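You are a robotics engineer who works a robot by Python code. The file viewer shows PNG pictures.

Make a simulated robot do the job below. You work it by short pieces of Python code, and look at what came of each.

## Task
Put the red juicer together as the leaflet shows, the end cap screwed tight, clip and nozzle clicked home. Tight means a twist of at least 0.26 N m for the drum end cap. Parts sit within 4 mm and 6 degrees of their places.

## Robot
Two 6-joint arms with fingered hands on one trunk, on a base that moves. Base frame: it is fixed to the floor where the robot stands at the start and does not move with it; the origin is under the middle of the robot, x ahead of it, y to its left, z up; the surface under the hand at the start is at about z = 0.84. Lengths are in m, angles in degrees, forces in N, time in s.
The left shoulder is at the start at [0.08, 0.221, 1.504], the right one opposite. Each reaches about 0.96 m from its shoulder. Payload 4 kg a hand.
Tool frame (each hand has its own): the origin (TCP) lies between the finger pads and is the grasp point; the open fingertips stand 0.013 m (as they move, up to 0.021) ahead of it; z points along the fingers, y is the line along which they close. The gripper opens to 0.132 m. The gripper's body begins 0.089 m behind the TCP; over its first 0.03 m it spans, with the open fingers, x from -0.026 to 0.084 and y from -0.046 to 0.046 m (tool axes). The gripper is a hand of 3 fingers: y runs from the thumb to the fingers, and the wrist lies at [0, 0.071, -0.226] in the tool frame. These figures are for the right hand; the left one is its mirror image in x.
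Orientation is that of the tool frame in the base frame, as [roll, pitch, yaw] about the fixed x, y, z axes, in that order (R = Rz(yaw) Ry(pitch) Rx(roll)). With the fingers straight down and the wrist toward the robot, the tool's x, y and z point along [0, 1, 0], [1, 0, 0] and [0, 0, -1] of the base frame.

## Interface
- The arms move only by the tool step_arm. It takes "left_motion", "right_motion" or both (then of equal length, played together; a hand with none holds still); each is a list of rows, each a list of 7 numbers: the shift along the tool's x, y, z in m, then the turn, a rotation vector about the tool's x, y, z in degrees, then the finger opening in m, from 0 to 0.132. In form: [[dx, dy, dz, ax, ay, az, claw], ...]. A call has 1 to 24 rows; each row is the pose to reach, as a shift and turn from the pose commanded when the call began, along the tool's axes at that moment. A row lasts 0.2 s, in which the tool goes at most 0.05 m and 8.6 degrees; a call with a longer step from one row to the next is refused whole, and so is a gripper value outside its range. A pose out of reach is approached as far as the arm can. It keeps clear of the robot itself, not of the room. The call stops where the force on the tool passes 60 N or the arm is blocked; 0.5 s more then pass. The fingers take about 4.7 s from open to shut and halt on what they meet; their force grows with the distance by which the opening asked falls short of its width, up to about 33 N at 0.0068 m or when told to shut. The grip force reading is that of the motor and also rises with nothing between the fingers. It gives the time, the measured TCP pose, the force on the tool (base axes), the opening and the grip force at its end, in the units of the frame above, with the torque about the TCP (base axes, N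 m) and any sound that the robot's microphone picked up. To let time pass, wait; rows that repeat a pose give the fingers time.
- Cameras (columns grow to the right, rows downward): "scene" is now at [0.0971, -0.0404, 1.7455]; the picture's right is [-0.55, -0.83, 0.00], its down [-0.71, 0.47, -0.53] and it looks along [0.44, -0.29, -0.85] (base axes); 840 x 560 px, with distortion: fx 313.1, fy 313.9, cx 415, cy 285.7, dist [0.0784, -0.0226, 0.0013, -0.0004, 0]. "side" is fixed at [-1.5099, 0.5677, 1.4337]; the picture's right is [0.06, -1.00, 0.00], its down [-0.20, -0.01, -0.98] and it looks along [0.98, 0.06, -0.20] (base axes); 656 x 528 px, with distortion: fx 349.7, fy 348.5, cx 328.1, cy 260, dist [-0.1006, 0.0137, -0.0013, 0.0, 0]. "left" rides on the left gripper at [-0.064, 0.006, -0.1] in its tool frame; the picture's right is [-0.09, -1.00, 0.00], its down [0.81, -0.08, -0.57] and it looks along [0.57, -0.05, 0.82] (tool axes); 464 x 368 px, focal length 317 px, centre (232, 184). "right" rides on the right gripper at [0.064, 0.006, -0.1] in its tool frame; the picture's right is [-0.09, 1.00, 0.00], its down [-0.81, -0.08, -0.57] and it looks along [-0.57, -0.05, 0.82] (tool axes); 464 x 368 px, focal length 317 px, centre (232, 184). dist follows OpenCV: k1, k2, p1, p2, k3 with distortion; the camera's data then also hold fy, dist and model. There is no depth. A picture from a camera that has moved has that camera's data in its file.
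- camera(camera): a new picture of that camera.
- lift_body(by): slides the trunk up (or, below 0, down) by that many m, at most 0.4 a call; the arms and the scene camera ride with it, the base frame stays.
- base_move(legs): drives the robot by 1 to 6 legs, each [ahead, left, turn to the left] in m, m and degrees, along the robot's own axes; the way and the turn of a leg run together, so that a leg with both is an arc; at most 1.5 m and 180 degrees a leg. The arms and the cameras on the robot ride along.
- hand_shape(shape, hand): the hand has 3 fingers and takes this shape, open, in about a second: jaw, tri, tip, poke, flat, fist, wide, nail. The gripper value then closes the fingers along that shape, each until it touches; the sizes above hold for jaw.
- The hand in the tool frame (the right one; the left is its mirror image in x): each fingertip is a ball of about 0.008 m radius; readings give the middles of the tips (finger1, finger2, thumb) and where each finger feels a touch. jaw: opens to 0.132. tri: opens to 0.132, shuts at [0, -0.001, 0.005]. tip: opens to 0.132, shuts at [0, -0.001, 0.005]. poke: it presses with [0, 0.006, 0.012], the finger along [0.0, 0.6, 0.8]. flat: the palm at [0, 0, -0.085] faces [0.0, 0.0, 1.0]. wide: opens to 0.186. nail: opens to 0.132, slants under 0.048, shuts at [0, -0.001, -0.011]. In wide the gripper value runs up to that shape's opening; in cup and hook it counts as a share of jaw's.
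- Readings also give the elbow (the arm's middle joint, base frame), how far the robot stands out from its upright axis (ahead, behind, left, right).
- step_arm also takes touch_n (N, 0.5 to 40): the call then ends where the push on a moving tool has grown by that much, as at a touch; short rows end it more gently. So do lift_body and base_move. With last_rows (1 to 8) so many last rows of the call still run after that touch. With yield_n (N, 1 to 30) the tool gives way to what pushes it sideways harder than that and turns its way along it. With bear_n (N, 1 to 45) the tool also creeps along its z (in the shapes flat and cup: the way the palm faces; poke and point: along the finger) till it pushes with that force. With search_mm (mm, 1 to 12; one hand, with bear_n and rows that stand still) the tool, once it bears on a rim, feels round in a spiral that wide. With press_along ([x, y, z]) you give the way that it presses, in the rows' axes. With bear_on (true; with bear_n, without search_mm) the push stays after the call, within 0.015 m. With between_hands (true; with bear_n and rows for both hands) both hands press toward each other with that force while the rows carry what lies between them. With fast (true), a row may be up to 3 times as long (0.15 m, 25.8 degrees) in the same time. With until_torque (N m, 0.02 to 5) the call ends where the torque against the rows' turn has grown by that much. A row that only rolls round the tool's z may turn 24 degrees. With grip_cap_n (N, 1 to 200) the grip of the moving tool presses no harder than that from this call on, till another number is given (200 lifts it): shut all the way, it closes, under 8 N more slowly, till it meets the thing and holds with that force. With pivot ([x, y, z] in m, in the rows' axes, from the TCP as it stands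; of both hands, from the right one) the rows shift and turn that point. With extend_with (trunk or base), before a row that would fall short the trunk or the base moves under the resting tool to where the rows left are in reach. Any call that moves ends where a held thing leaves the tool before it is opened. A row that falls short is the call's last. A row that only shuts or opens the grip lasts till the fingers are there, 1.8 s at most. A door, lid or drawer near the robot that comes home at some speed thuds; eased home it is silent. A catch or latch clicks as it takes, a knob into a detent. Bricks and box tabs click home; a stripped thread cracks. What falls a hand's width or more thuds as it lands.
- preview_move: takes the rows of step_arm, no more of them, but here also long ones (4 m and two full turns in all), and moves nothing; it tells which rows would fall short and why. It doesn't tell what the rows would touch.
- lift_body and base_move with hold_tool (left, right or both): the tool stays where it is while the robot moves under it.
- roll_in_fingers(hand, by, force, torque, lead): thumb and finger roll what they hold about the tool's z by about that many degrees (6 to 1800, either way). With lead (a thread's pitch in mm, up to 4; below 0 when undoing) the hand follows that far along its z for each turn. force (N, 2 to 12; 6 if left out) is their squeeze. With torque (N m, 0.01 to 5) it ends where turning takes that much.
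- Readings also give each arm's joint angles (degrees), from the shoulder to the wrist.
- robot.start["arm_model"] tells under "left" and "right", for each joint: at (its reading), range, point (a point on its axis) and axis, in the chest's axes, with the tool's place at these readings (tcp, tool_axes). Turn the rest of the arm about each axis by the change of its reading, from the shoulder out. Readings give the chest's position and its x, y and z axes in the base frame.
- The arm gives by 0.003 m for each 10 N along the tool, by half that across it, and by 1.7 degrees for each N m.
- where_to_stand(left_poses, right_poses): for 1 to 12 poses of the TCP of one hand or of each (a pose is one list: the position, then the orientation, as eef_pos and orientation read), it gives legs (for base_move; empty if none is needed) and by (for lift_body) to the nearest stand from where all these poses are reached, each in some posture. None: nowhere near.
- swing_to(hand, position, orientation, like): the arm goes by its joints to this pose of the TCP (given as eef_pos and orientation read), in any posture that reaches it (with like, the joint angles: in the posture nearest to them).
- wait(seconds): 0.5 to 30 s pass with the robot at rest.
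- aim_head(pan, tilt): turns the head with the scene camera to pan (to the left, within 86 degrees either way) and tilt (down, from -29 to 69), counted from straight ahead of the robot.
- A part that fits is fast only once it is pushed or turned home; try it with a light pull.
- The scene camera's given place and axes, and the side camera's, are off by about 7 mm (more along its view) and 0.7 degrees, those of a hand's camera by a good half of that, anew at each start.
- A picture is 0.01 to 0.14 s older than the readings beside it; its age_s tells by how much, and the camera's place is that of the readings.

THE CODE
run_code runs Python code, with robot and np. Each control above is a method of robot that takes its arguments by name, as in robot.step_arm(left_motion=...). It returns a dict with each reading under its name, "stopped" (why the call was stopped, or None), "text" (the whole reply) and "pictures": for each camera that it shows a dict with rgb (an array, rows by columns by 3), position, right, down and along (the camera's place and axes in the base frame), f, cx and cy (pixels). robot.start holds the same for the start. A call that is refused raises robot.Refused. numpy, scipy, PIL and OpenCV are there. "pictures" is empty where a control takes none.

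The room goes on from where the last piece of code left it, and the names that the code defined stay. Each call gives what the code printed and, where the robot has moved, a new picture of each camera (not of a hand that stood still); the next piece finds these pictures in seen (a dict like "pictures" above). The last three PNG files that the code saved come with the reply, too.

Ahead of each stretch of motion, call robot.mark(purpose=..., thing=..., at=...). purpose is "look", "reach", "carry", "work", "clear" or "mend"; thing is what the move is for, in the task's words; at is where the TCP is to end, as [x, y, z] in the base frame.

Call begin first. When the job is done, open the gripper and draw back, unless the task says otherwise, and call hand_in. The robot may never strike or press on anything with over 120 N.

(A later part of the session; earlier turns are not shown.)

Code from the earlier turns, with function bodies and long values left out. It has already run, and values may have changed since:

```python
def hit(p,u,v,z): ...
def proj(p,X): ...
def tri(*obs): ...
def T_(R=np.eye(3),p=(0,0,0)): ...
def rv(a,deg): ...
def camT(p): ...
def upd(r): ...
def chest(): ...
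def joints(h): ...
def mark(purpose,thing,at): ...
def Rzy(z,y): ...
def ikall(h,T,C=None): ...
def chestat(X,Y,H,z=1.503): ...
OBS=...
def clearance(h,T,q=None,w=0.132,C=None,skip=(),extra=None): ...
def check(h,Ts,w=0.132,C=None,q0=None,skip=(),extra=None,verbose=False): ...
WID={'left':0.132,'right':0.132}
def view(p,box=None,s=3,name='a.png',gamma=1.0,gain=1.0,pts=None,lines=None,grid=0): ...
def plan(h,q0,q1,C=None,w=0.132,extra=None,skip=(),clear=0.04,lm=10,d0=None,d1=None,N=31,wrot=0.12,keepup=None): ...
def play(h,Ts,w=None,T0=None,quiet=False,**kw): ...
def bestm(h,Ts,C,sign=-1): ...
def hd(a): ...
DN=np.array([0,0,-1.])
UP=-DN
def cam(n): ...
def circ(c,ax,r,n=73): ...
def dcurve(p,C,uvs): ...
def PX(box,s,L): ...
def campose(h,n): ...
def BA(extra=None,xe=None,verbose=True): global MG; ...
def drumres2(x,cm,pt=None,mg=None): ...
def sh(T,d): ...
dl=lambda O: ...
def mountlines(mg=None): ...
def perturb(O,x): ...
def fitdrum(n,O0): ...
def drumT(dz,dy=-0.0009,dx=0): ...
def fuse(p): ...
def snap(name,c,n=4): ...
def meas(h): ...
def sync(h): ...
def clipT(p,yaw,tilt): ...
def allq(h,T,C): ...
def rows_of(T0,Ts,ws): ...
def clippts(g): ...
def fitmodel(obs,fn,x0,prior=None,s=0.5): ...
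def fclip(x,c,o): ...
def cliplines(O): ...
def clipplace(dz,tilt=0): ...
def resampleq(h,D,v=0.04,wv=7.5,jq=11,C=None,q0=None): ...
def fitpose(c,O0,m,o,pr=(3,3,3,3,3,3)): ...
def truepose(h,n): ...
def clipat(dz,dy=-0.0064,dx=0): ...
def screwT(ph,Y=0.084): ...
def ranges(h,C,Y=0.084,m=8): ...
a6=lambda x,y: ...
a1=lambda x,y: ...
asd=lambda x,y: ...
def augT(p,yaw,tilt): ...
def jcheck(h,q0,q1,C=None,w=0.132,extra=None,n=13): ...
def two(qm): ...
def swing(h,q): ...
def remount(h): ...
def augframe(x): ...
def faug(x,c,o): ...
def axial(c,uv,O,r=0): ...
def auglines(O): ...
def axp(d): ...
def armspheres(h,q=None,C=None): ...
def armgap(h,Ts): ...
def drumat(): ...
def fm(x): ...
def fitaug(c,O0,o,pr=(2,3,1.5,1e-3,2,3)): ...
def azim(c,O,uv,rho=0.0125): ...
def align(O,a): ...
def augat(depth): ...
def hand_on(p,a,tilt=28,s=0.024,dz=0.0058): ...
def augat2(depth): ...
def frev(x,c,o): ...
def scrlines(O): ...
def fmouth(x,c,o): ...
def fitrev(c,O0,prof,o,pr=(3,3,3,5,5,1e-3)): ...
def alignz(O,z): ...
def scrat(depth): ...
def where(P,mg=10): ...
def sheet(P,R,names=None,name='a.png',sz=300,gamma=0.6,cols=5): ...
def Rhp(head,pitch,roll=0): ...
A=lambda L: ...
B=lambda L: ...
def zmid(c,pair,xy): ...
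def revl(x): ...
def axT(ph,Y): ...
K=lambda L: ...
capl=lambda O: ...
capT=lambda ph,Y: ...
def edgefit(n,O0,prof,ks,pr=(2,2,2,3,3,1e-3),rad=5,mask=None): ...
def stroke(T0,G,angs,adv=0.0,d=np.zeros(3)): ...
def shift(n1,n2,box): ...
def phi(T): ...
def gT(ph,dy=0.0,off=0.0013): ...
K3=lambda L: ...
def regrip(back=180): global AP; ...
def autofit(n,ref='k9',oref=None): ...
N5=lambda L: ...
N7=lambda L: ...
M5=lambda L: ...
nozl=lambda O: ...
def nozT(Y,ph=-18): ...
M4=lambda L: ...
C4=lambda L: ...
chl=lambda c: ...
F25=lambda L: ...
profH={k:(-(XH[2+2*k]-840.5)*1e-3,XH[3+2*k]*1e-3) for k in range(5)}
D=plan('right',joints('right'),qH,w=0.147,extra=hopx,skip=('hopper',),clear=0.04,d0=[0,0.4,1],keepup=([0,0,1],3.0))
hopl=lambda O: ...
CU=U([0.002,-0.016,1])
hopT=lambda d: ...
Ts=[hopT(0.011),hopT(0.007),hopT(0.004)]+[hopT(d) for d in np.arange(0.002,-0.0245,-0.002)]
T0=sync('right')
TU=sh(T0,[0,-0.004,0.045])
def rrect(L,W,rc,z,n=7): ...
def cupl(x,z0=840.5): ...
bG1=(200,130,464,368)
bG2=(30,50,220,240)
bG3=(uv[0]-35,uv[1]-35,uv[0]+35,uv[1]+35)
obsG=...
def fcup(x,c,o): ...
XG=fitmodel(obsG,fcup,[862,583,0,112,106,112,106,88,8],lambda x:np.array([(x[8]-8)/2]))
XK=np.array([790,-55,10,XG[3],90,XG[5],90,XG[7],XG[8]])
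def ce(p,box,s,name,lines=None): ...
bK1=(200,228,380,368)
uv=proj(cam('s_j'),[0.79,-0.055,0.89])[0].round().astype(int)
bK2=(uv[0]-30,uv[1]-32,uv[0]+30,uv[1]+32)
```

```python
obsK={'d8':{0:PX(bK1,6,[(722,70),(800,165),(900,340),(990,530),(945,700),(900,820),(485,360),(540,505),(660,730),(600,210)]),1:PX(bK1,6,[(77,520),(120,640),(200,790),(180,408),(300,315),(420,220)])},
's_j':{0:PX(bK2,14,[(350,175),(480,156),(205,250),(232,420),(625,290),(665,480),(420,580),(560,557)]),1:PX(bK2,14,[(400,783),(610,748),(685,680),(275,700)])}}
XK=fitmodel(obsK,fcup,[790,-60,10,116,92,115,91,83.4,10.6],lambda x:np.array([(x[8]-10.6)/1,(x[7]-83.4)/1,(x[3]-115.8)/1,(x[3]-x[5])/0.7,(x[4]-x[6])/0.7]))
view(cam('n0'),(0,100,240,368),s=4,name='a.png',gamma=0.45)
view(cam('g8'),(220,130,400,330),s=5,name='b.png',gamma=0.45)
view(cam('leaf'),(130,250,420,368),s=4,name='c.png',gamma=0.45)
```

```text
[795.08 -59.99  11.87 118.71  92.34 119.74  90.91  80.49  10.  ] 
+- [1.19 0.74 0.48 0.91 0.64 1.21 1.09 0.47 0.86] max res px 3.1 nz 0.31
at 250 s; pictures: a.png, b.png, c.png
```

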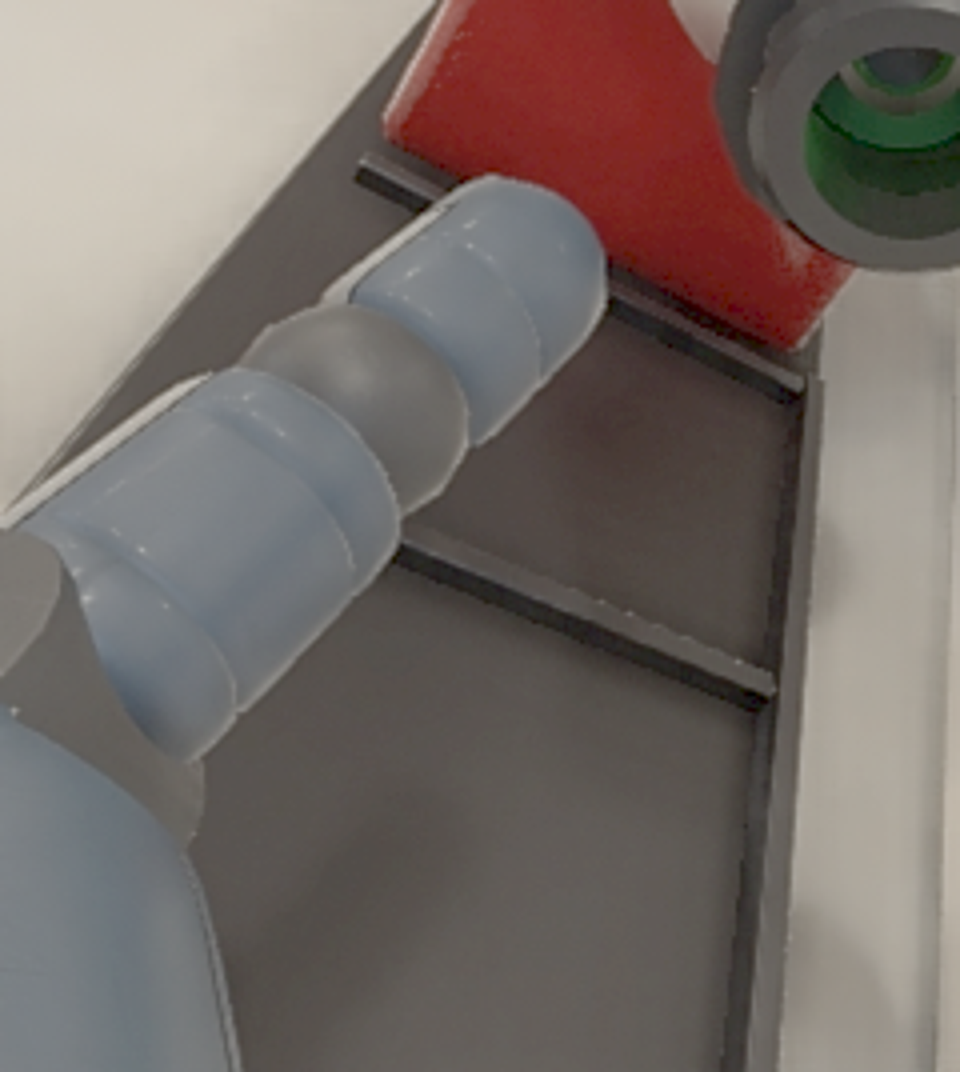

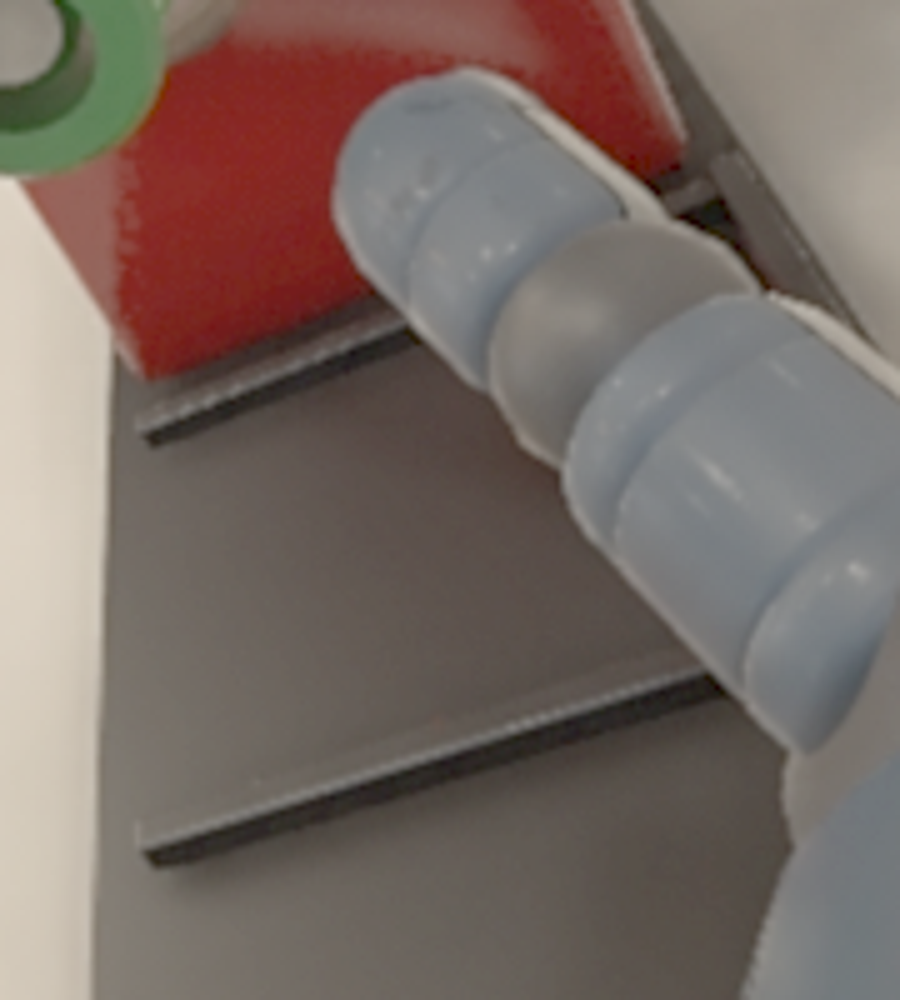

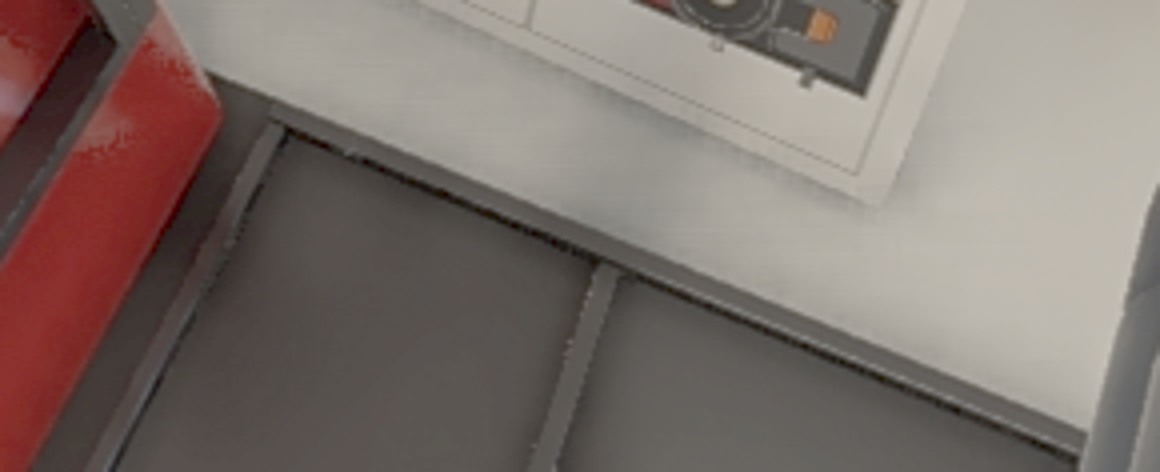

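```python
view(cam('k1'),(0,0,170,190),s=5,name='a.png',gamma=0.45)
view(cam('w1'),(140,160,300,300),s=6,name='b.png',gamma=0.45)
view(cam('d8'),(0,0,120,368),s=3,name='c.png',gamma=0.45)
```

```text
at 250 s; pictures: a.png, b.png, c.png
```

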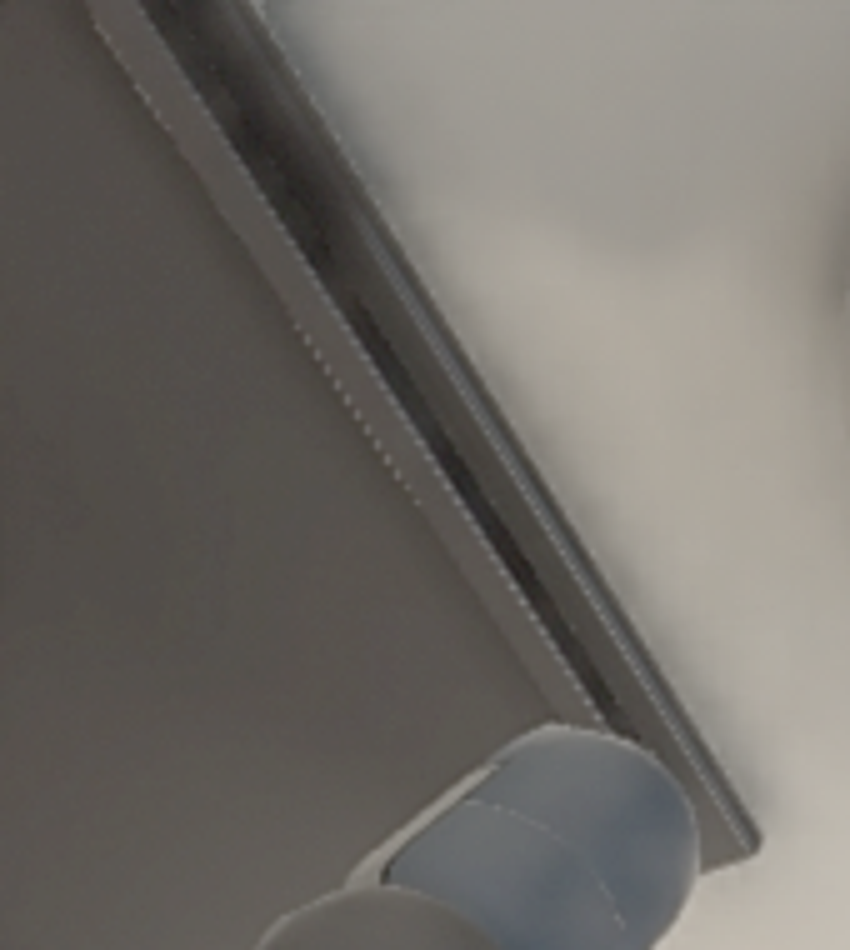

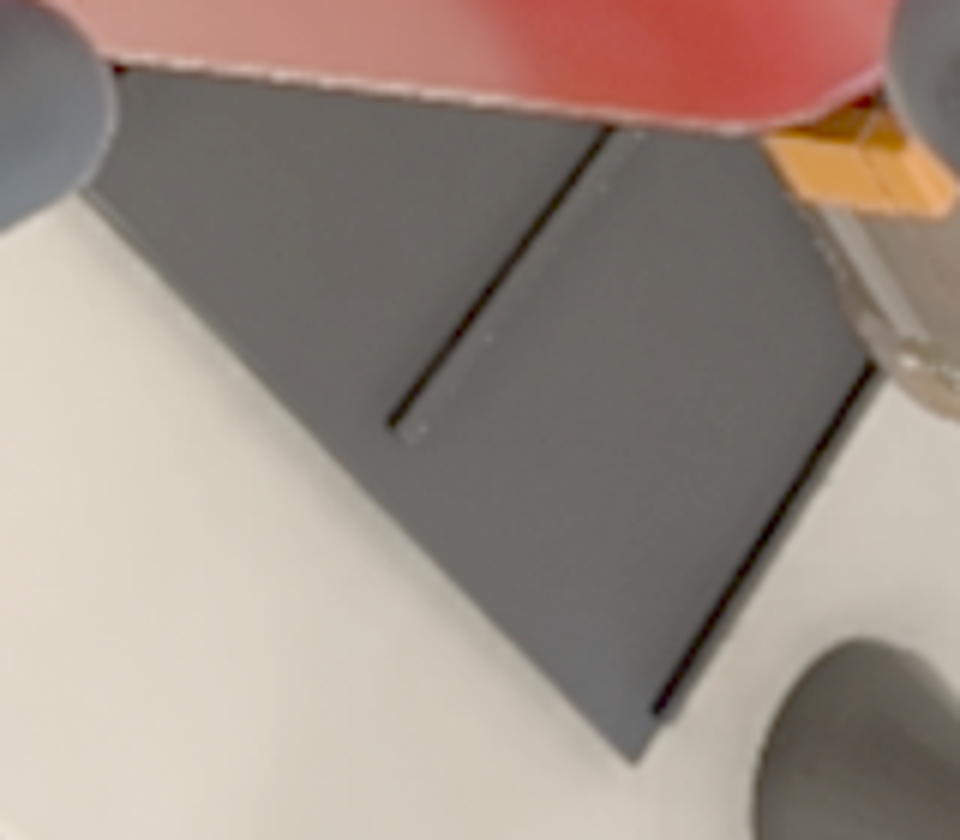

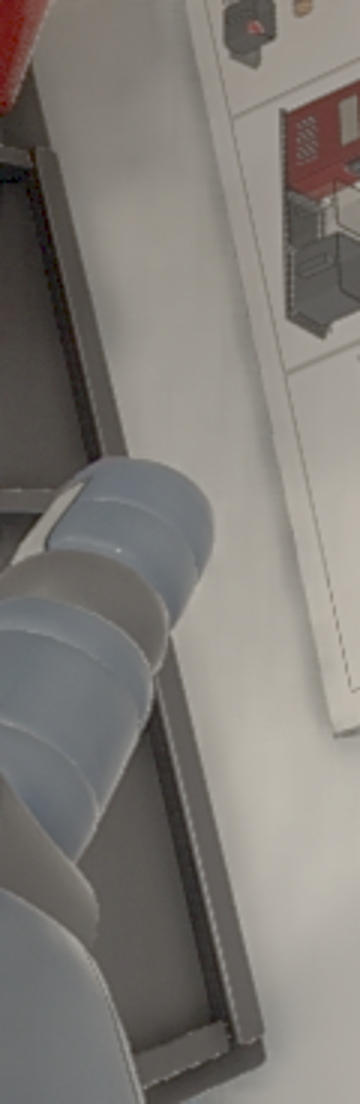

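```python
def trayl(x):
    yaw,zp,zr,Y1,Y2,Y3,w,Xf,Xb,Xp,wb,Ye=x;R=rv(UP,yaw);c=np.array([543,120,0.]);o={}
    ln=lambda a,b:((np.linspace(np.array(a,float),np.array(b,float),8)-c)@R.T+c)*1e-3
    for i,Y in enumerate((Y1,Y2,Y3),1):
        for s,sn in ((-1,'m'),(1,'p')):
            for z,zn in ((zr,'t'),(zp,'b')): o[f'{i}{sn}{zn}']=ln([Xf-3,Y+s*w/2,z],[Xb+3,Y+s*w/2,z])
    o['bit']=ln([Xb,-10,zr],[Xb,225,zr]);o['bib']=ln([Xb,-10,zp],[Xb,225,zp]);o['bot']=ln([Xb+wb,-10,zr],[Xb+wb,225,zr])
    o['pf']=ln([Xp,-15,zp],[Xp,390,zp]);o['rf']=ln([Xf,-10,zr],[Xf,225,zr]);o['et']=ln([Xp,Ye,zp],[615,Ye,zp]);o['eb']=ln([Xp,Ye,840.5],[615,Ye,840.5])
    return o
def ftray(x,c,o):
    Ls=trayl(x);return np.concatenate([dcurve(c,Ls[k],v) for k,v in o.items()])
mk=lambda b,s,d:{k:PX(b,s,v) for k,v in d.items()}
obsT={'n0':mk((0,100),4,{'1mt':[(360,163),(430,202),(620,297),(795,392)],'1mb':[(356,180),(415,213),(615,316),(785,405)],'2mt':[(405,545),(600,627),(765,694)],'2mb':[(398,567),(600,650),(755,712)],'2pt':[(600,602),(740,661)],'bit':[(805,420),(776,700),(750,1040)],'bib':[(789,430),(757,730),(723,1040)],'bot':[(822,400),(803,700),(780,1040)],'pf':[(430,20),(250,232),(80,430)]}),
'g8':mk((220,130),5,{'1mt':[(145,432),(300,365),(400,322)],'1mb':[(153,447),(300,385),(410,338)],'2mt':[(146,850),(400,770),(690,677)],'2mb':[(160,870),(400,795),(715,695)],'rf':[(140,835),(137,425)],'pf':[(112,400),(100,700),(92,980)],'bot':[(750,175),(830,295)],'bit':[(715,175),(765,265)]}),
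'leaf':mk((130,250),4,{'1mt':[(283,135),(230,240),(108,465)],'1pt':[(268,128),(200,255),(88,468)],'2mt':[(620,280),(560,460)],'2pt':[(597,270),(530,465)],'bit':[(300,135),(600,256),(1075,452)],'bot':[(300,113),(600,235),(1080,430)],'bib':[(330,152),(560,248),(1000,430)]}),
'k1':mk((0,0),5,{'3mt':[(135,0),(350,330),(600,720)],'3pt':[(95,30),(300,330),(415,500)],'et':[(400,280),(750,850)],'eb':[(265,20),(500,400),(762,840)]}),
'w1':mk((140,160),6,{'2pb':[(385,424),(598,130)],'2pt':[(397,430),(614,130)],'3pb':[(650,712),(865,365)],'3pt':[(662,717),(878,372)],'pf':[(110,210),(400,515),(630,762)],'rf':[(402,438),(667,720)]}),
'd8':mk((0,0),3,{'bit':[(38,170),(100,440),(165,700),(235,1030)],'bot':[(55,165),(122,440),(185,690),(263,1030)],'3pt':[(140,1055),(215,1024)]})}
XT=fitmodel(obsT,ftray,[0.3,848,854,218,116,-3,6,485,604,472,6,-10])
Lt=trayl(XT);ks=['1mt','1pt','2mt','2pt','3mt','3pt','bit','bot','pf','et']
view(cam('n0'),(0,100,240,368),s=3,name='a.png',gamma=0.45,lines=[Lt[k] for k in ks])
view(cam('n0'),(235,110,385,368),s=4.5,name='b.png',gamma=0.6)
```

```text
[  0.03 847.44 853.05 216.92 114.36  -8.2    5.74 483.66 606.1  472.79   5.49 -16.99] 
+- [0.07 0.5  0.5  0.61 0.42 0.43 0.2  0.5  0.42 0.42 0.19 0.47] max res px 1.9 nz 0.59
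at 250 s; pictures: a.png, b.png
```

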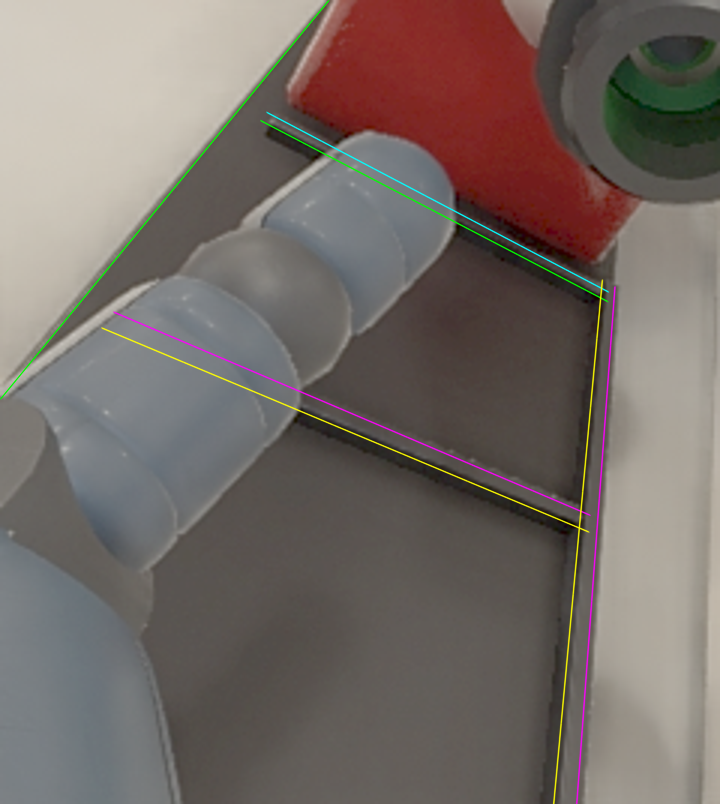

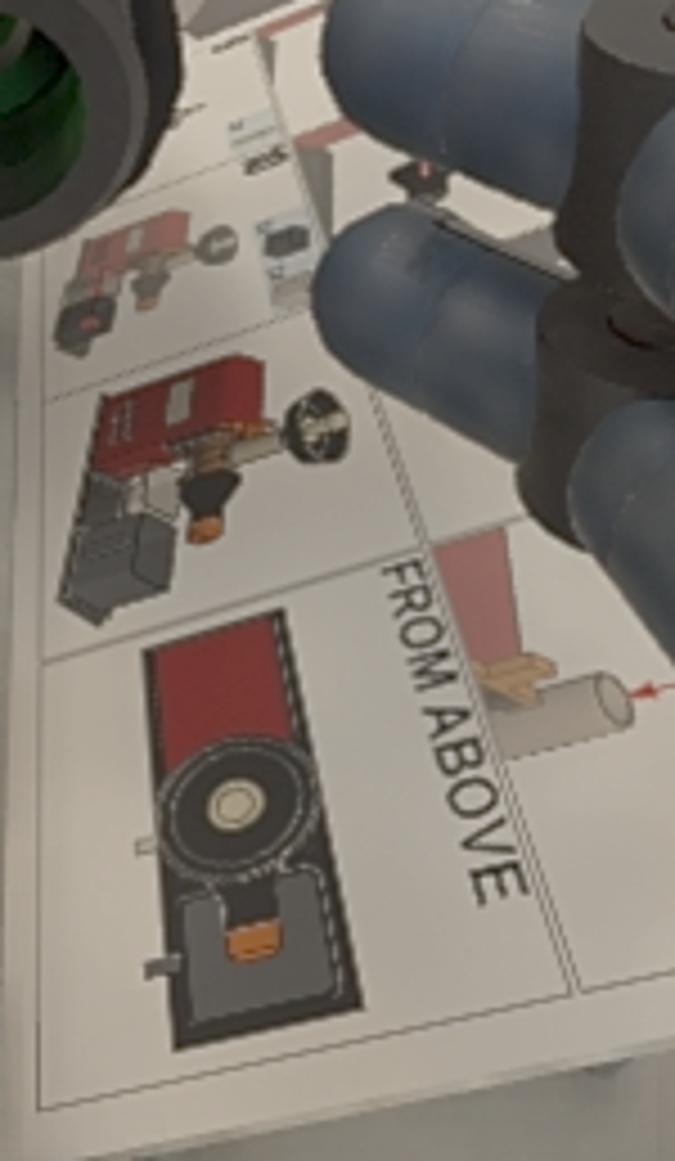

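```python
OBS['hopper']=([0.472,0.109,1.09],[0.615,0.253,1.142]);OBS['plate']=([0.473,-0.017,0.84],[0.612,0.39,0.853])
OBS['grey']=([0.805,0.528,0.84],[0.95,0.64,0.925]);OBS['clear']=([0.705,-0.118,0.84],[0.862,-0.003,0.925])
GP=T_(rv(UP,180+XG[2]),[XG[0]*1e-3,XG[1]*1e-3,0.8405])   # cup frame: +x away from the handle
GQ=T_(np.eye(3),[0.5432,0.0531,0.8474])
def gripG(tilt,off=-0.027): 
    z=np.array([0,np.sin(np.radians(tilt)),-np.cos(np.radians(tilt))]);return T_(Rzy(z,[1,0,0]),[0,off,0.078])
for tilt in (15,25):
    res=[]
    for X in (-0.05,0,0.05,0.1,0.15,0.19):
      for Y in (-0.15,-0.1,-0.05,0,0.1,0.2):
        if X>0.1 and Y<-0.05: continue
        for H in (-45,-30,-15,0,15):
          for cz in (1.5,1.58):
            C=chestat(X,Y,H,cz);Ts_=[GQ@gripG(tilt),sh(GQ@gripG(tilt),[-0.03,-0.03,0.02])]
            res.append((bestm('left',Ts_,C,-1),X,Y,H,cz))
    res.sort(reverse=True);print(tilt,res[:8]);m=res[0];print(allq('left',GQ@gripG(tilt),chestat(*m[1:])))
# variant: vertical across Y, partial placement
gY=T_(Rzy(DN,[0,-1,0]),[-0.01,0,0.078])
for st in [(0.19,0.244,0,1.58),(0.19,0.3,0,1.55),(0.1,0.1,0,1.58),(0.07,-0.05,0,1.58),(0.07,0.1,-20,1.58),(0.15,0.15,0,1.58)]:
    C=chestat(*st);print(st,'pickX',allq('left',GP@gripG(20),C),'pickY',allq('left',GP@gY,C),'placeY',allq('left',sh(GQ,[-0.058,0,0])@gY,C))
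```

```text
15 [(4.9, 0.15, 0.2, -15, 1.58), (3.9, 0.19, 0.2, -15, 1.58), (2.1, 0.05, 0.2, -30, 1.58), (1.9, 0.1, 0.1, 0, 1.58), (1.1, 0.19, 0.2, 15, 1.5), (1.1, -0.05, 0.2, -45, 1.58), (0.6, 0.19, 0.2, -30, 1.58), (0.6, 0.19, 0.1, 15, 1.58)]
[[-37, 30, 43, 24, -109, 58], [-37, 30, 43, -156, 109, -122]]
25 [(5.5, 0.19, 0.2, -15, 1.58), (0.7, 0.1, 0.2, -30, 1.58), (-0.6, 0.15, 0.1, 0, 1.58), (-1.2, 0.15, 0.2, -30, 1.58), (-1.3, 0.19, 0.2, -30, 1.58), (-1.9, 0, 0.2, -45, 1.58), (-3.6, 0.19, 0.1, 0, 1.58), (-3.7, 0.19, 0.2, 0, 1.5)]
[[-43, 34, 33, 23, -108, 66], [-43, 34, 33, -157, 108, -114]]
(0.19, 0.244, 0, 1.58) pickX [] pickY [] placeY [[-67, 26, 52, -16, -115, -25], [-67, 26, 52, 164, 115, 155]]
(0.19, 0.3, 0, 1.55) pickX [[18, 32, 44, 39, -46, 149], [18, 32, 44, -141, 46, -31]] pickY [] placeY [[-69, 37, 39, -15, -113, -22]]
(0.1, 0.1, 0, 1.58) pickX [] pickY [] placeY [[-49, 12, 73, -28, -114, -46], [-49, 12, 73, 152, 114, 134]]
(0.07, -0.05, 0, 1.58) pickX [] pickY [] placeY [[-30, 0, 87, -36, -106, -64], [-30, 0, 87, 144, 106, 116]]
(0.07, 0.1, -20, 1.58) pickX [] pickY [] placeY []
(0.15, 0.15, 0, 1.58) pickX [] pickY [] placeY []
at 250 s; pictures: none, as the robot has not moved
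```

```python
def gripY(t,dx=0.0,h=0.078): return T_(Rzy([np.sin(np.radians(t)),0,-np.cos(np.radians(t))],[0,-1,0]),[dx,0,h])
res=[]
for X in (0.19,0.23,0.27):
  for Y in (0.3,0.4,0.5,0.6):
    for H in (-30,-15,0):
      for cz in (1.42,1.5,1.58):
        C=chestat(X,Y,H,cz);res.append((bestm('left',[GP@gripY(3),sh(GP@gripY(3),[-0.03,0,0.04])],C,-1),X,Y,H,cz))
res.sort(reverse=True)
for m in res[:14]: print(m,allq('left',GP@gripY(3),chestat(*m[1:]))[:1])
res=[]
for X in (-0.05,0,0.05,0.1,0.15,0.19):
  for Y in (-0.1,0.1,0.2,0.3,0.4,0.5):
    for cz in (1.48,1.58):
      C=chestat(X,Y,0,cz)
      for pit in (40,):
        a=max((bestm('left',[T_(Rhp(h_,pit),[0.666,0.537,0.95])],C,-1),h_) for h_ in range(-30,61,10))
        b=max((bestm('left',[T_(Rhp(h_,pit),[0.543,0.181,z]) for z in (1.15,1.27)],C,-1),h_) for h_ in range(-70,61,10))
        res.append((min(a[0],b[0]),X,Y,cz,a,b))
res.sort(reverse=True)
for m in res[:25]: print(m)
```

```text
(32.9, 0.27, 0.6, -15, 1.58) [[-1, 20, 60, 41, -74, 97]]
(30.4, 0.23, 0.6, -30, 1.58) [[18, 17, 64, 41, -78, 95]]
(30.0, 0.27, 0.6, -30, 1.58) [[17, 10, 74, 41, -79, 97]]
(27.7, 0.27, 0.6, 0, 1.5) [[-17, 28, 60, 40, -80, 104]]
(26.7, 0.19, 0.6, -15, 1.5) [[1, 32, 54, 40, -81, 100]]
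(26.0, 0.23, 0.5, -15, 1.58) [[11, 24, 53, 41, -80, 87]]
(25.3, 0.27, 0.5, -15, 1.58) [[10, 16, 65, 41, -83, 90]]
(25.2, 0.19, 0.6, -30, 1.58) [[19, 25, 52, 42, -76, 91]]
(24.8, 0.23, 0.6, -15, 1.5) [[0, 24, 67, 40, -84, 104]]
(23.7, 0.27, 0.6, -15, 1.5) [[-1, 17, 77, 39, -85, 107]]
(23.4, 0.19, 0.5, -30, 1.58) [[30, 23, 55, 40, -84, 84]]
(21.8, 0.23, 0.5, 0, 1.5) [[-7, 32, 54, 40, -85, 94]]
(21.7, 0.23, 0.5, -30, 1.58) [[30, 15, 67, 40, -87, 86]]
(21.3, 0.19, 0.6, -30, 1.5) [[19, 22, 71, 40, -87, 102]]
(42.7, -0.05, 0.5, 1.48, (42.7, -10), (46.4, 0))
(39.9, -0.05, 0.4, 1.48, (41.5, -10), (39.9, 10))
(39.0, 0, 0.5, 1.48, (39.0, -30), (42.6, -10))
(36.9, 0, 0.5, 1.58, (36.9, 10), (50.2, -10))
(36.9, 0, 0.4, 1.58, (36.9, -10), (40.7, 0))
(36.0, 0.05, 0.5, 1.58, (36.0, -30), (46.8, -10))
(36.0, 0, 0.4, 1.48, (36.8, -20), (36.0, 10))
(35.4, 0.05, 0.4, 1.58, (35.4, -30), (36.4, 0))
(33.8, -0.05, 0.3, 1.48, (41.5, -10), (33.8, 20))
(32.5, 0.05, 0.5, 1.48, (32.5, -30), (39.6, -10))
(31.3, -0.05, 0.3, 1.58, (31.3, 20), (37.3, 10))
(30.8, 0, 0.3, 1.58, (35.9, 0), (30.8, 10))
(29.7, 0, 0.3, 1.48, (35.7, -10), (29.7, 20))
(29.7, -0.05, 0.4, 1.58, (29.7, 10), (45.7, 0))
(28.9, 0.05, 0.4, 1.48, (28.9, -20), (32.5, 10))
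(28.4, -0.05, 0.2, 1.58, (28.4, 30), (29.0, 20))
(28.2, 0.1, 0.4, 1.58, (28.2, -30), (31.6, 0))
(27.7, 0.1, 0.5, 1.58, (27.7, -30), (42.2, -10))
(27.6, -0.05, 0.2, 1.48, (42.6, 0), (27.6, 30))
(25.0, 0.1, 0.4, 1.48, (25.0, -30), (29.2, 10))
(24.9, 0.05, 0.3, 1.58, (34.5, -20), (24.9, 10))
(24.8, 0.1, 0.5, 1.48, (24.8, -30), (36.9, -10))
(24.5, -0.05, 0.1, 1.48, (43.4, 30), (24.5, 50))
(24.4, 0, 0.2, 1.58, (35.9, 10), (24.4, 30))
(23.8, 0.05, 0.3, 1.48, (28.2, -10), (23.8, 20))
at 250 s; pictures: none, as the robot has not moved
```

```python
c=cam('s_j');print('leg foot',hit(c,247,432,0),hit(c,250,438,0),'right leg',hit(c,478,427,0))
ps=camT(robot.camera(camera='side')['pictures']['side'])
print(tri((c,446,475),(ps,520.5,433)))
for z in (0.2,0.28): print(z,[hit(c,u,v,z)[:2].round(3) for u,v in ((412,451),(349,515),(475,505),(360,462),(463,461))])
view(cam('s_d'),(100,250,600,560),s=2.4,name='a.png',gamma=0.8)
view(ps,(370,240,640,500),s=4,name='b.png',gamma=0.8)
```

```text
leg foot [0.4276 0.7052 0.    ] [0.4008 0.6836 0.    ] right leg [ 0.4176 -0.4294  0.    ]
(array([ 0.2139, -0.2313,  0.2425]), [0.0011759097099292236, 0.0011759097099292132])
0.2 [array([ 0.302, -0.099]), array([0.099, 0.145]), array([ 0.118, -0.341]), array([0.268, 0.118]), array([ 0.263, -0.311])]
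0.28 [array([ 0.295, -0.099]), array([0.102, 0.132]), array([ 0.121, -0.329]), array([0.263, 0.107]), array([ 0.258, -0.3  ])]
at 250 s; pictures: a.png, b.png
```

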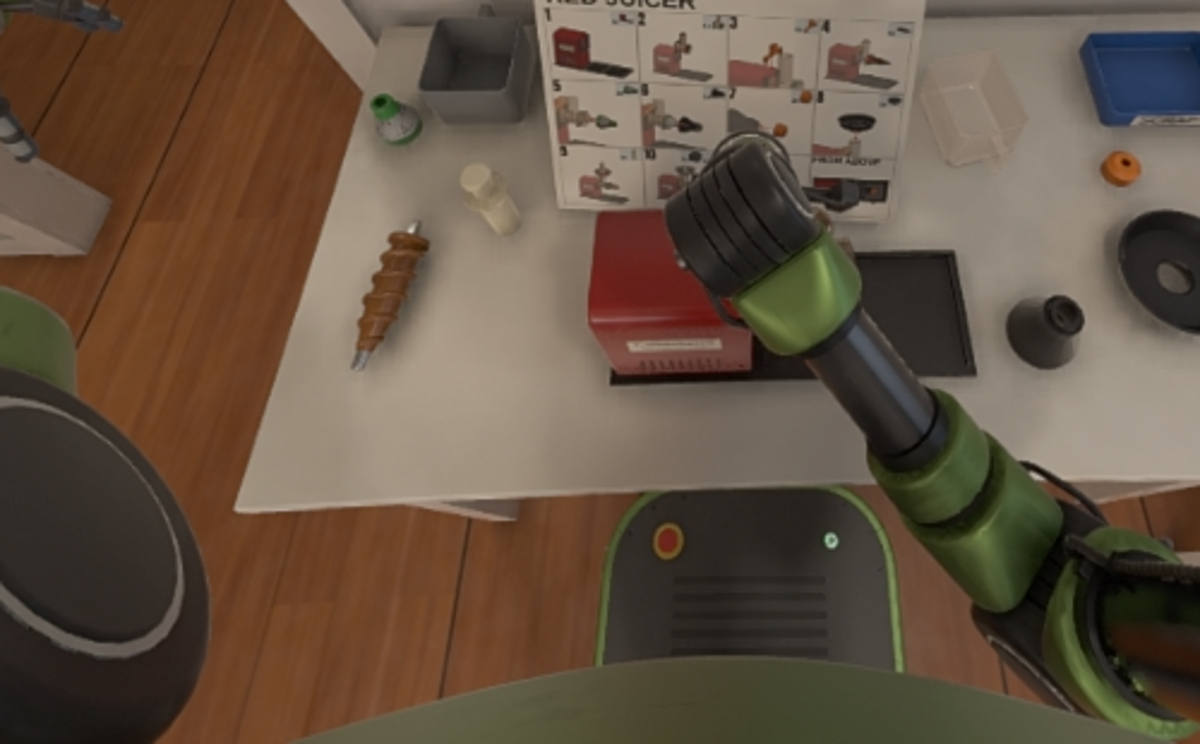

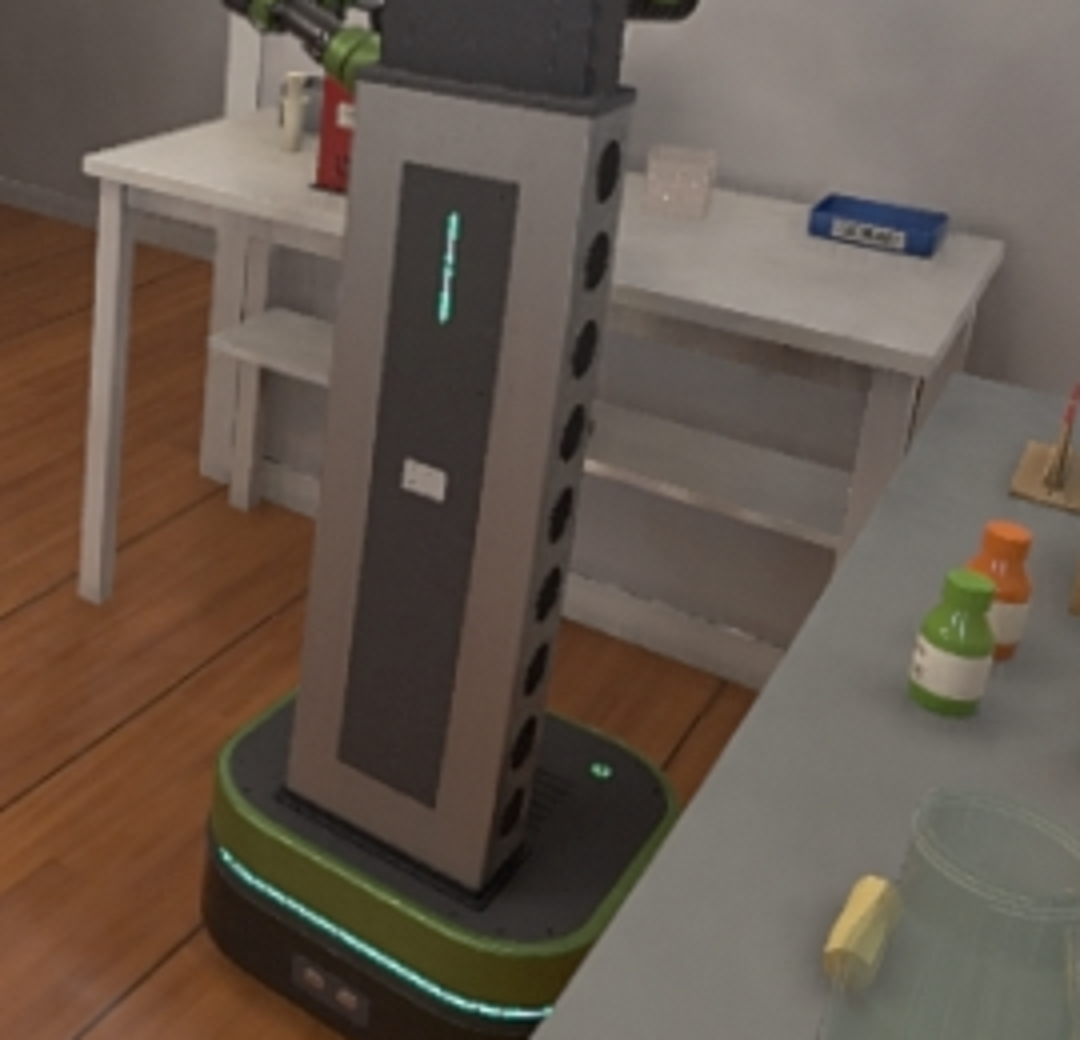

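```python
def legclear(X,Y,H):
    out=9
    for p in ([0.40,0.68],[0.40,0.73],[0.45,0.68],[0.40,-0.38]):
        l=np.abs(rv(UP,-H)[:2,:2]@(np.array(p)-[X,Y]))-[0.25-0.12,0.26-0.12];out=min(out,np.linalg.norm(np.maximum(l,0))-0.12)
    return out
res=[]
for X in (0.13,0.16,0.19,0.22,0.25):
  for Y in (0.3,0.34,0.38,0.42,0.46,0.5):
    for H in (-45,-35,-25,-15,0):
      if legclear(X,Y,H)<0.055: continue
      for cz in (1.48,1.53,1.58):
        C=chestat(X,Y,H,cz);g=bestm('left',[GP@gripY(3),sh(GP@gripY(3),[-0.03,0,0.035])],C,-1)
        if g<5: continue
        a=max((bestm('left',[T_(Rhp(h_,40),[0.666,0.537,0.95])],C,-1),h_) for h_ in range(-40,41,10))
        b=max((bestm('left',[T_(Rhp(h_,40),[0.543,0.181,z]) for z in (1.15,1.275)],C,-1),h_) for h_ in range(-80,21,10))
        res.append((min(g,a[0],b[0]),X,Y,H,cz,g,a,b,round(legclear(X,Y,H),3)))
res.sort(reverse=True)
for m in res[:16]: print(m)
```

```text
(12.7, 0.19, 0.38, 0, 1.48, 14.4, (12.7, -30), (21.4, 10), np.float64(0.059))
(11.9, 0.13, 0.42, -15, 1.48, 11.9, (13.0, -30), (22.7, 10), np.float64(0.072))
(11.8, 0.16, 0.42, -15, 1.53, 11.8, (14.1, -40), (19.6, 0), np.float64(0.057))
(11.6, 0.19, 0.34, 0, 1.48, 11.6, (12.9, -30), (16.5, 20), np.float64(0.095))
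(11.4, 0.22, 0.34, 0, 1.53, 11.4, (11.5, -30), (15.2, 10), np.float64(0.086))
(10.5, 0.16, 0.38, -15, 1.48, 11.4, (10.5, -30), (15.5, 10), np.float64(0.093))
(10.4, 0.13, 0.42, -25, 1.53, 11.4, (10.4, -30), (15.7, 10), np.float64(0.09))
(10.2, 0.22, 0.34, 0, 1.48, 10.2, (10.6, -30), (14.1, 20), np.float64(0.086))
(10.2, 0.13, 0.46, -35, 1.53, 16.7, (10.2, -40), (15.9, 0), np.float64(0.075))
(9.9, 0.16, 0.42, -15, 1.48, 13.7, (9.9, -40), (20.1, 10), np.float64(0.057))
(9.7, 0.13, 0.5, -45, 1.58, 17.7, (9.7, -40), (15.1, -10), np.float64(0.058))
(9.5, 0.13, 0.42, -25, 1.48, 12.1, (9.5, -30), (18.1, 10), np.float64(0.09))
(9.4, 0.13, 0.38, -15, 1.48, 9.4, (14.8, -30), (16.8, 10), np.float64(0.106))
(9.3, 0.16, 0.38, -15, 1.53, 9.3, (11.4, -30), (16.4, 10), np.float64(0.093))
(9.3, 0.13, 0.38, -25, 1.48, 10.0, (9.3, -30), (14.9, 20), np.float64(0.126))
(9.1, 0.19, 0.34, -15, 1.53, 13.1, (9.1, -30), (9.9, 10), np.float64(0.123))
at 250 s; pictures: none, as the robot has not moved
```

```python
def RhpR(head,pitch):
    z=hd(head)*np.cos(np.radians(pitch))+DN*np.sin(np.radians(pitch));return Rzy(z,hd(head-90))
Tc=campose('right','h6');O6=T_(Rzy(-CU,hd(278)),[0.5436,0.181,1.0945])
o6={k:proj(cam('h6'),circ(O6[:3,3]+O6[:3,2]*profH[k][0],UP,profH[k][1],25))[:-1] for k in (0,1,2)};o6={k:v[(v[:,1]>6)] for k,v in o6.items()}
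O6=edgefit('h6',O6,profH,o6,rad=4);print(O6[:3,3],O6[:3,2]);HOLE=O6[:3,3]+O6[:3,2]*profH[3][0];print(HOLE)
view(cam('h6'),(40,0,420,260),s=2.5,name='a.png',gamma=0.55,lines=hopl(O6)[:3])
TP=T_(RhpR(8,45),[0.537,-0.555,1.05]);print(allq('right',TP,chest()));qP=[q for q in ikall('right',TP) if q[4]<0][0]
D=plan('right',joints('right'),qP,w=0.132,clear=0.05)
Ts=resampleq('right',D,v=0.046,wv=7.5);q=check('right',Ts,0.132,verbose=True)
```

```text
[ 0.14  1.01 -0.99 -0.43  0.46  0.  ] [ 4.2  4.2  4.2 -1.   4.3 -1.  -0.6 -0.  -0.   0.2 -0.5  0.2  0.1 -0.4 -0.4 -0.5 -0.8 -0.6 -0.2  0.2  0.1  0.  -0.2 -0.4 -0.2 -0.1 -0.  -0.   5.2
  0.   0.6  0.4  0.2 -0.1 -0.2 -0.3 -0.2 -0.1 -0.  -0.2  0.1  0.1  0.3  0.3  0.3  0.2 -0.3 -0.2 -0.2 -0.2 -0.5 -0.4 -0.   0.  -0.   0.5 -0.3  0.1
 -0.1 -0.2]
[0.5439 0.18   1.0955] [ 0.007   0.0097 -0.9999]
[0.5437 0.1798 1.1164]
[]
Traceback (most recent call last):
  File "code161", line 7, in <module>
    TP=T_(RhpR(8,45),[0.537,-0.555,1.05]);print(allq('right',TP,chest()));qP=[q for q in ikall('right',TP) if q[4]<0][0]
                                                                             ~~~~~~~~~~~~~~~~~~~~~~~~~~~~~~~~~~~~~~~~^^^
IndexError: list index out of range
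at 250 s; pictures: a.png
```

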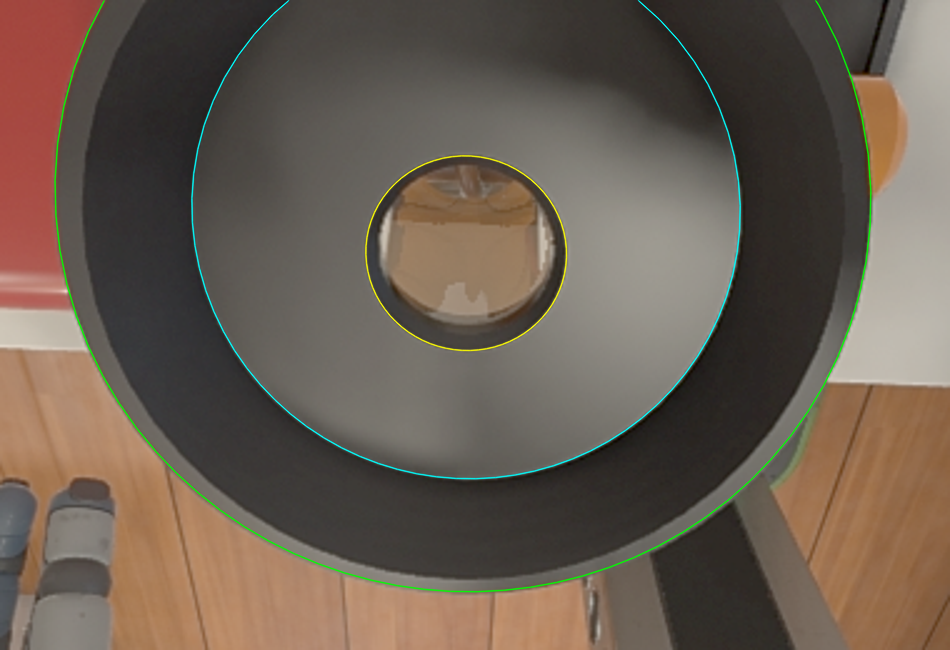

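```python
for head in (-30,-15,0):
    for pit in (15,30,45):
        print(head,pit,allq('right',T_(RhpR(head,pit),[0.55,-0.555,1.05]),chest())[:1])
KP=T_(rv(UP,XK[2]),[XK[0]*1e-3,XK[1]*1e-3,0.8405]);KQ=T_(np.eye(3),[0.5432,0.1656,0.8474])
gripK=lambda pit:T_(RhpR(0,pit),[-0.087,0,0.05])
for pit in (15,40):
  for nm,TT_ in (('pick',[KP@gripK(pit)]),('place',[KQ@gripK(pit),sh(KQ,[-0.13,0,0.012])@gripK(pit)])):
    res=[(bestm('right',TT_,chestat(X,Y,H,cz),-1),X,Y,H,cz) for X in (-0.2,-0.1,0,0.07,0.14) for Y in (-0.1,0,0.1,0.2,0.3) for H in (0,) for cz in (1.4,1.48,1.58)]
    res.sort(reverse=True);print(pit,nm,res[:14])
```

```text
-30 15 [[45, -18, 113, 73, -59, 24]]
-30 30 [[44, -13, 119, 58, -69, 49]]
-30 45 [[42, -6, 121, 49, -83, 68]]
-15 15 [[53, -11, 108, 78, -82, 19]]
-15 30 [[51, -7, 114, 66, -88, 39]]
-15 45 [[47, -1, 115, 58, -97, 57]]
0 15 [[57, -3, 100, 80, -100, 15]]
0 30 [[54, 0, 106, 70, -105, 32]]
0 45 [[50, 5, 108, 62, -111, 47]]
15 pick [(38.8, 0, -0.1, 0, 1.4), (36.9, 0, 0.2, 0, 1.4), (36.5, 0, 0.1, 0, 1.4), (35.7, 0, 0, 0, 1.4), (32.7, 0.07, -0.1, 0, 1.48), (30.3, 0.07, 0.2, 0, 1.4), (30.2, 0.07, 0.2, 0, 1.48), (30.1, 0.07, 0.1, 0, 1.48), (29.1, 0.07, 0, 0, 1.48), (27.7, 0.07, -0.1, 0, 1.4), (27.2, 0.07, 0.3, 0, 1.4), (25.3, 0.07, 0.1, 0, 1.4), (25.0, 0.14, 0.2, 0, 1.48), (24.4, 0.07, 0, 0, 1.4)]
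15 place [(18.8, 0, -0.1, 0, 1.48), (17.7, -0.1, 0, 0, 1.48), (16.4, -0.2, 0.1, 0, 1.4), (14.7, 0, 0, 0, 1.48), (12.5, -0.2, 0, 0, 1.4), (11.6, 0.07, -0.1, 0, 1.48), (11.4, -0.2, 0.2, 0, 1.48), (9.8, 0.07, 0, 0, 1.48), (8.9, 0.07, 0, 0, 1.58), (7.9, 0, 0.1, 0, 1.58), (7.7, -0.2, 0.2, 0, 1.4), (7.6, -0.2, 0.3, 0, 1.48), (6.6, 0.07, 0.1, 0, 1.58), (5.9, 0.07, 0.1, 0, 1.48)]
40 pick [(44.1, 0, -0.1, 0, 1.4), (41.4, 0, 0.1, 0, 1.4), (41.0, 0, 0, 0, 1.4), (36.1, 0.07, 0.2, 0, 1.48), (35.1, 0, 0, 0, 1.48), (34.7, 0.07, -0.1, 0, 1.48), (34.4, 0, 0.1, 0, 1.48), (34.0, 0, 0.2, 0, 1.4), (33.2, 0.07, -0.1, 0, 1.4), (32.1, 0.14, 0.2, 0, 1.58), (31.7, 0.07, 0.1, 0, 1.48), (31.3, 0.07, 0, 0, 1.48), (30.4, 0.14, -0.1, 0, 1.58), (30.4, 0.07, 0.1, 0, 1.4)]
40 place [(31.6, -0.2, 0, 0, 1.4), (26.3, -0.2, 0, 0, 1.48), (24.6, -0.1, -0.1, 0, 1.4), (23.2, -0.1, 0, 0, 1.48), (23.0, -0.2, -0.1, 0, 1.4), (22.8, -0.1, 0, 0, 1.4), (21.4, -0.2, 0.1, 0, 1.48), (21.1, -0.2, 0.1, 0, 1.4), (18.3, -0.2, 0.2, 0, 1.58), (17.1, 0.07, -0.1, 0, 1.58), (15.2, -0.1, 0.1, 0, 1.58), (15.0, 0, 0, 0, 1.4), (14.9, -0.2, 0.3, 0, 1.58), (13.7, -0.2, 0.2, 0, 1.48)]
at 250 s; pictures: none, as the robot has not moved
```

```python
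TP=T_(RhpR(-15,35),[0.55,-0.555,1.05]);qP=[q for q in ikall('right',TP) if q[4]<0][0]
D=plan('right',joints('right'),qP,w=0.132,clear=0.05)
Ts=resampleq('right',D,v=0.046,wv=7.5);q=check('right',Ts,0.132);print([clearance('right',T,None,0.132)[0] for T in Ts],min(armgap('right',Ts)))
if q is not None and min(clearance('right',T,None,0.132)[0] for T in Ts)>0.02:
    mark('clear','hopper',TP[:3,3])
    r=upd(robot.hand_shape(shape='jaw',hand='right'));WID['right']=0.132
    r=play('right',Ts,w=list(np.linspace(0.13,0.045,len(Ts))))
    snap('s_t','scene');view(cam('s_t'),(190,240,400,370),s=5,name='a.png',gamma=0.7)
```

```text
rows 18 margin (10.2, 10) clear (0.033, 'hopper', 0, 0) max joint step 8.9 end [ 49.  -6. 115.  63. -91.  45.]
[0.033, 0.0463, 0.0498, 0.0459, 0.0596, 0.0909, 0.1293, 0.1628, 0.1857, 0.2153, 0.2251, 0.2155, 0.208, 0.2042, 0.1938, 0.1704, 0.1463, 0.1342] 0.099
right t 255.8 stopped: None | p [ 0.5538 -0.5535  1.056 ] z [ 0.795 -0.21  -0.569] y [-0.253 -0.967  0.003] | F [-0.1  0.3  0.9] M [ 0.01  0.01 -0.02] w 0.0444 g 0.0 q [ 49.5  -5.7 115.8  62.9 -91.3  45.6]
   > right joints allow a turn about the tool's z of: [100.0, -230.0]
   err [ 3.1 -0.1  5.7] [-0.35 -0.03  0.19]
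at 256 s; pictures: scene, right, side, a.png
```

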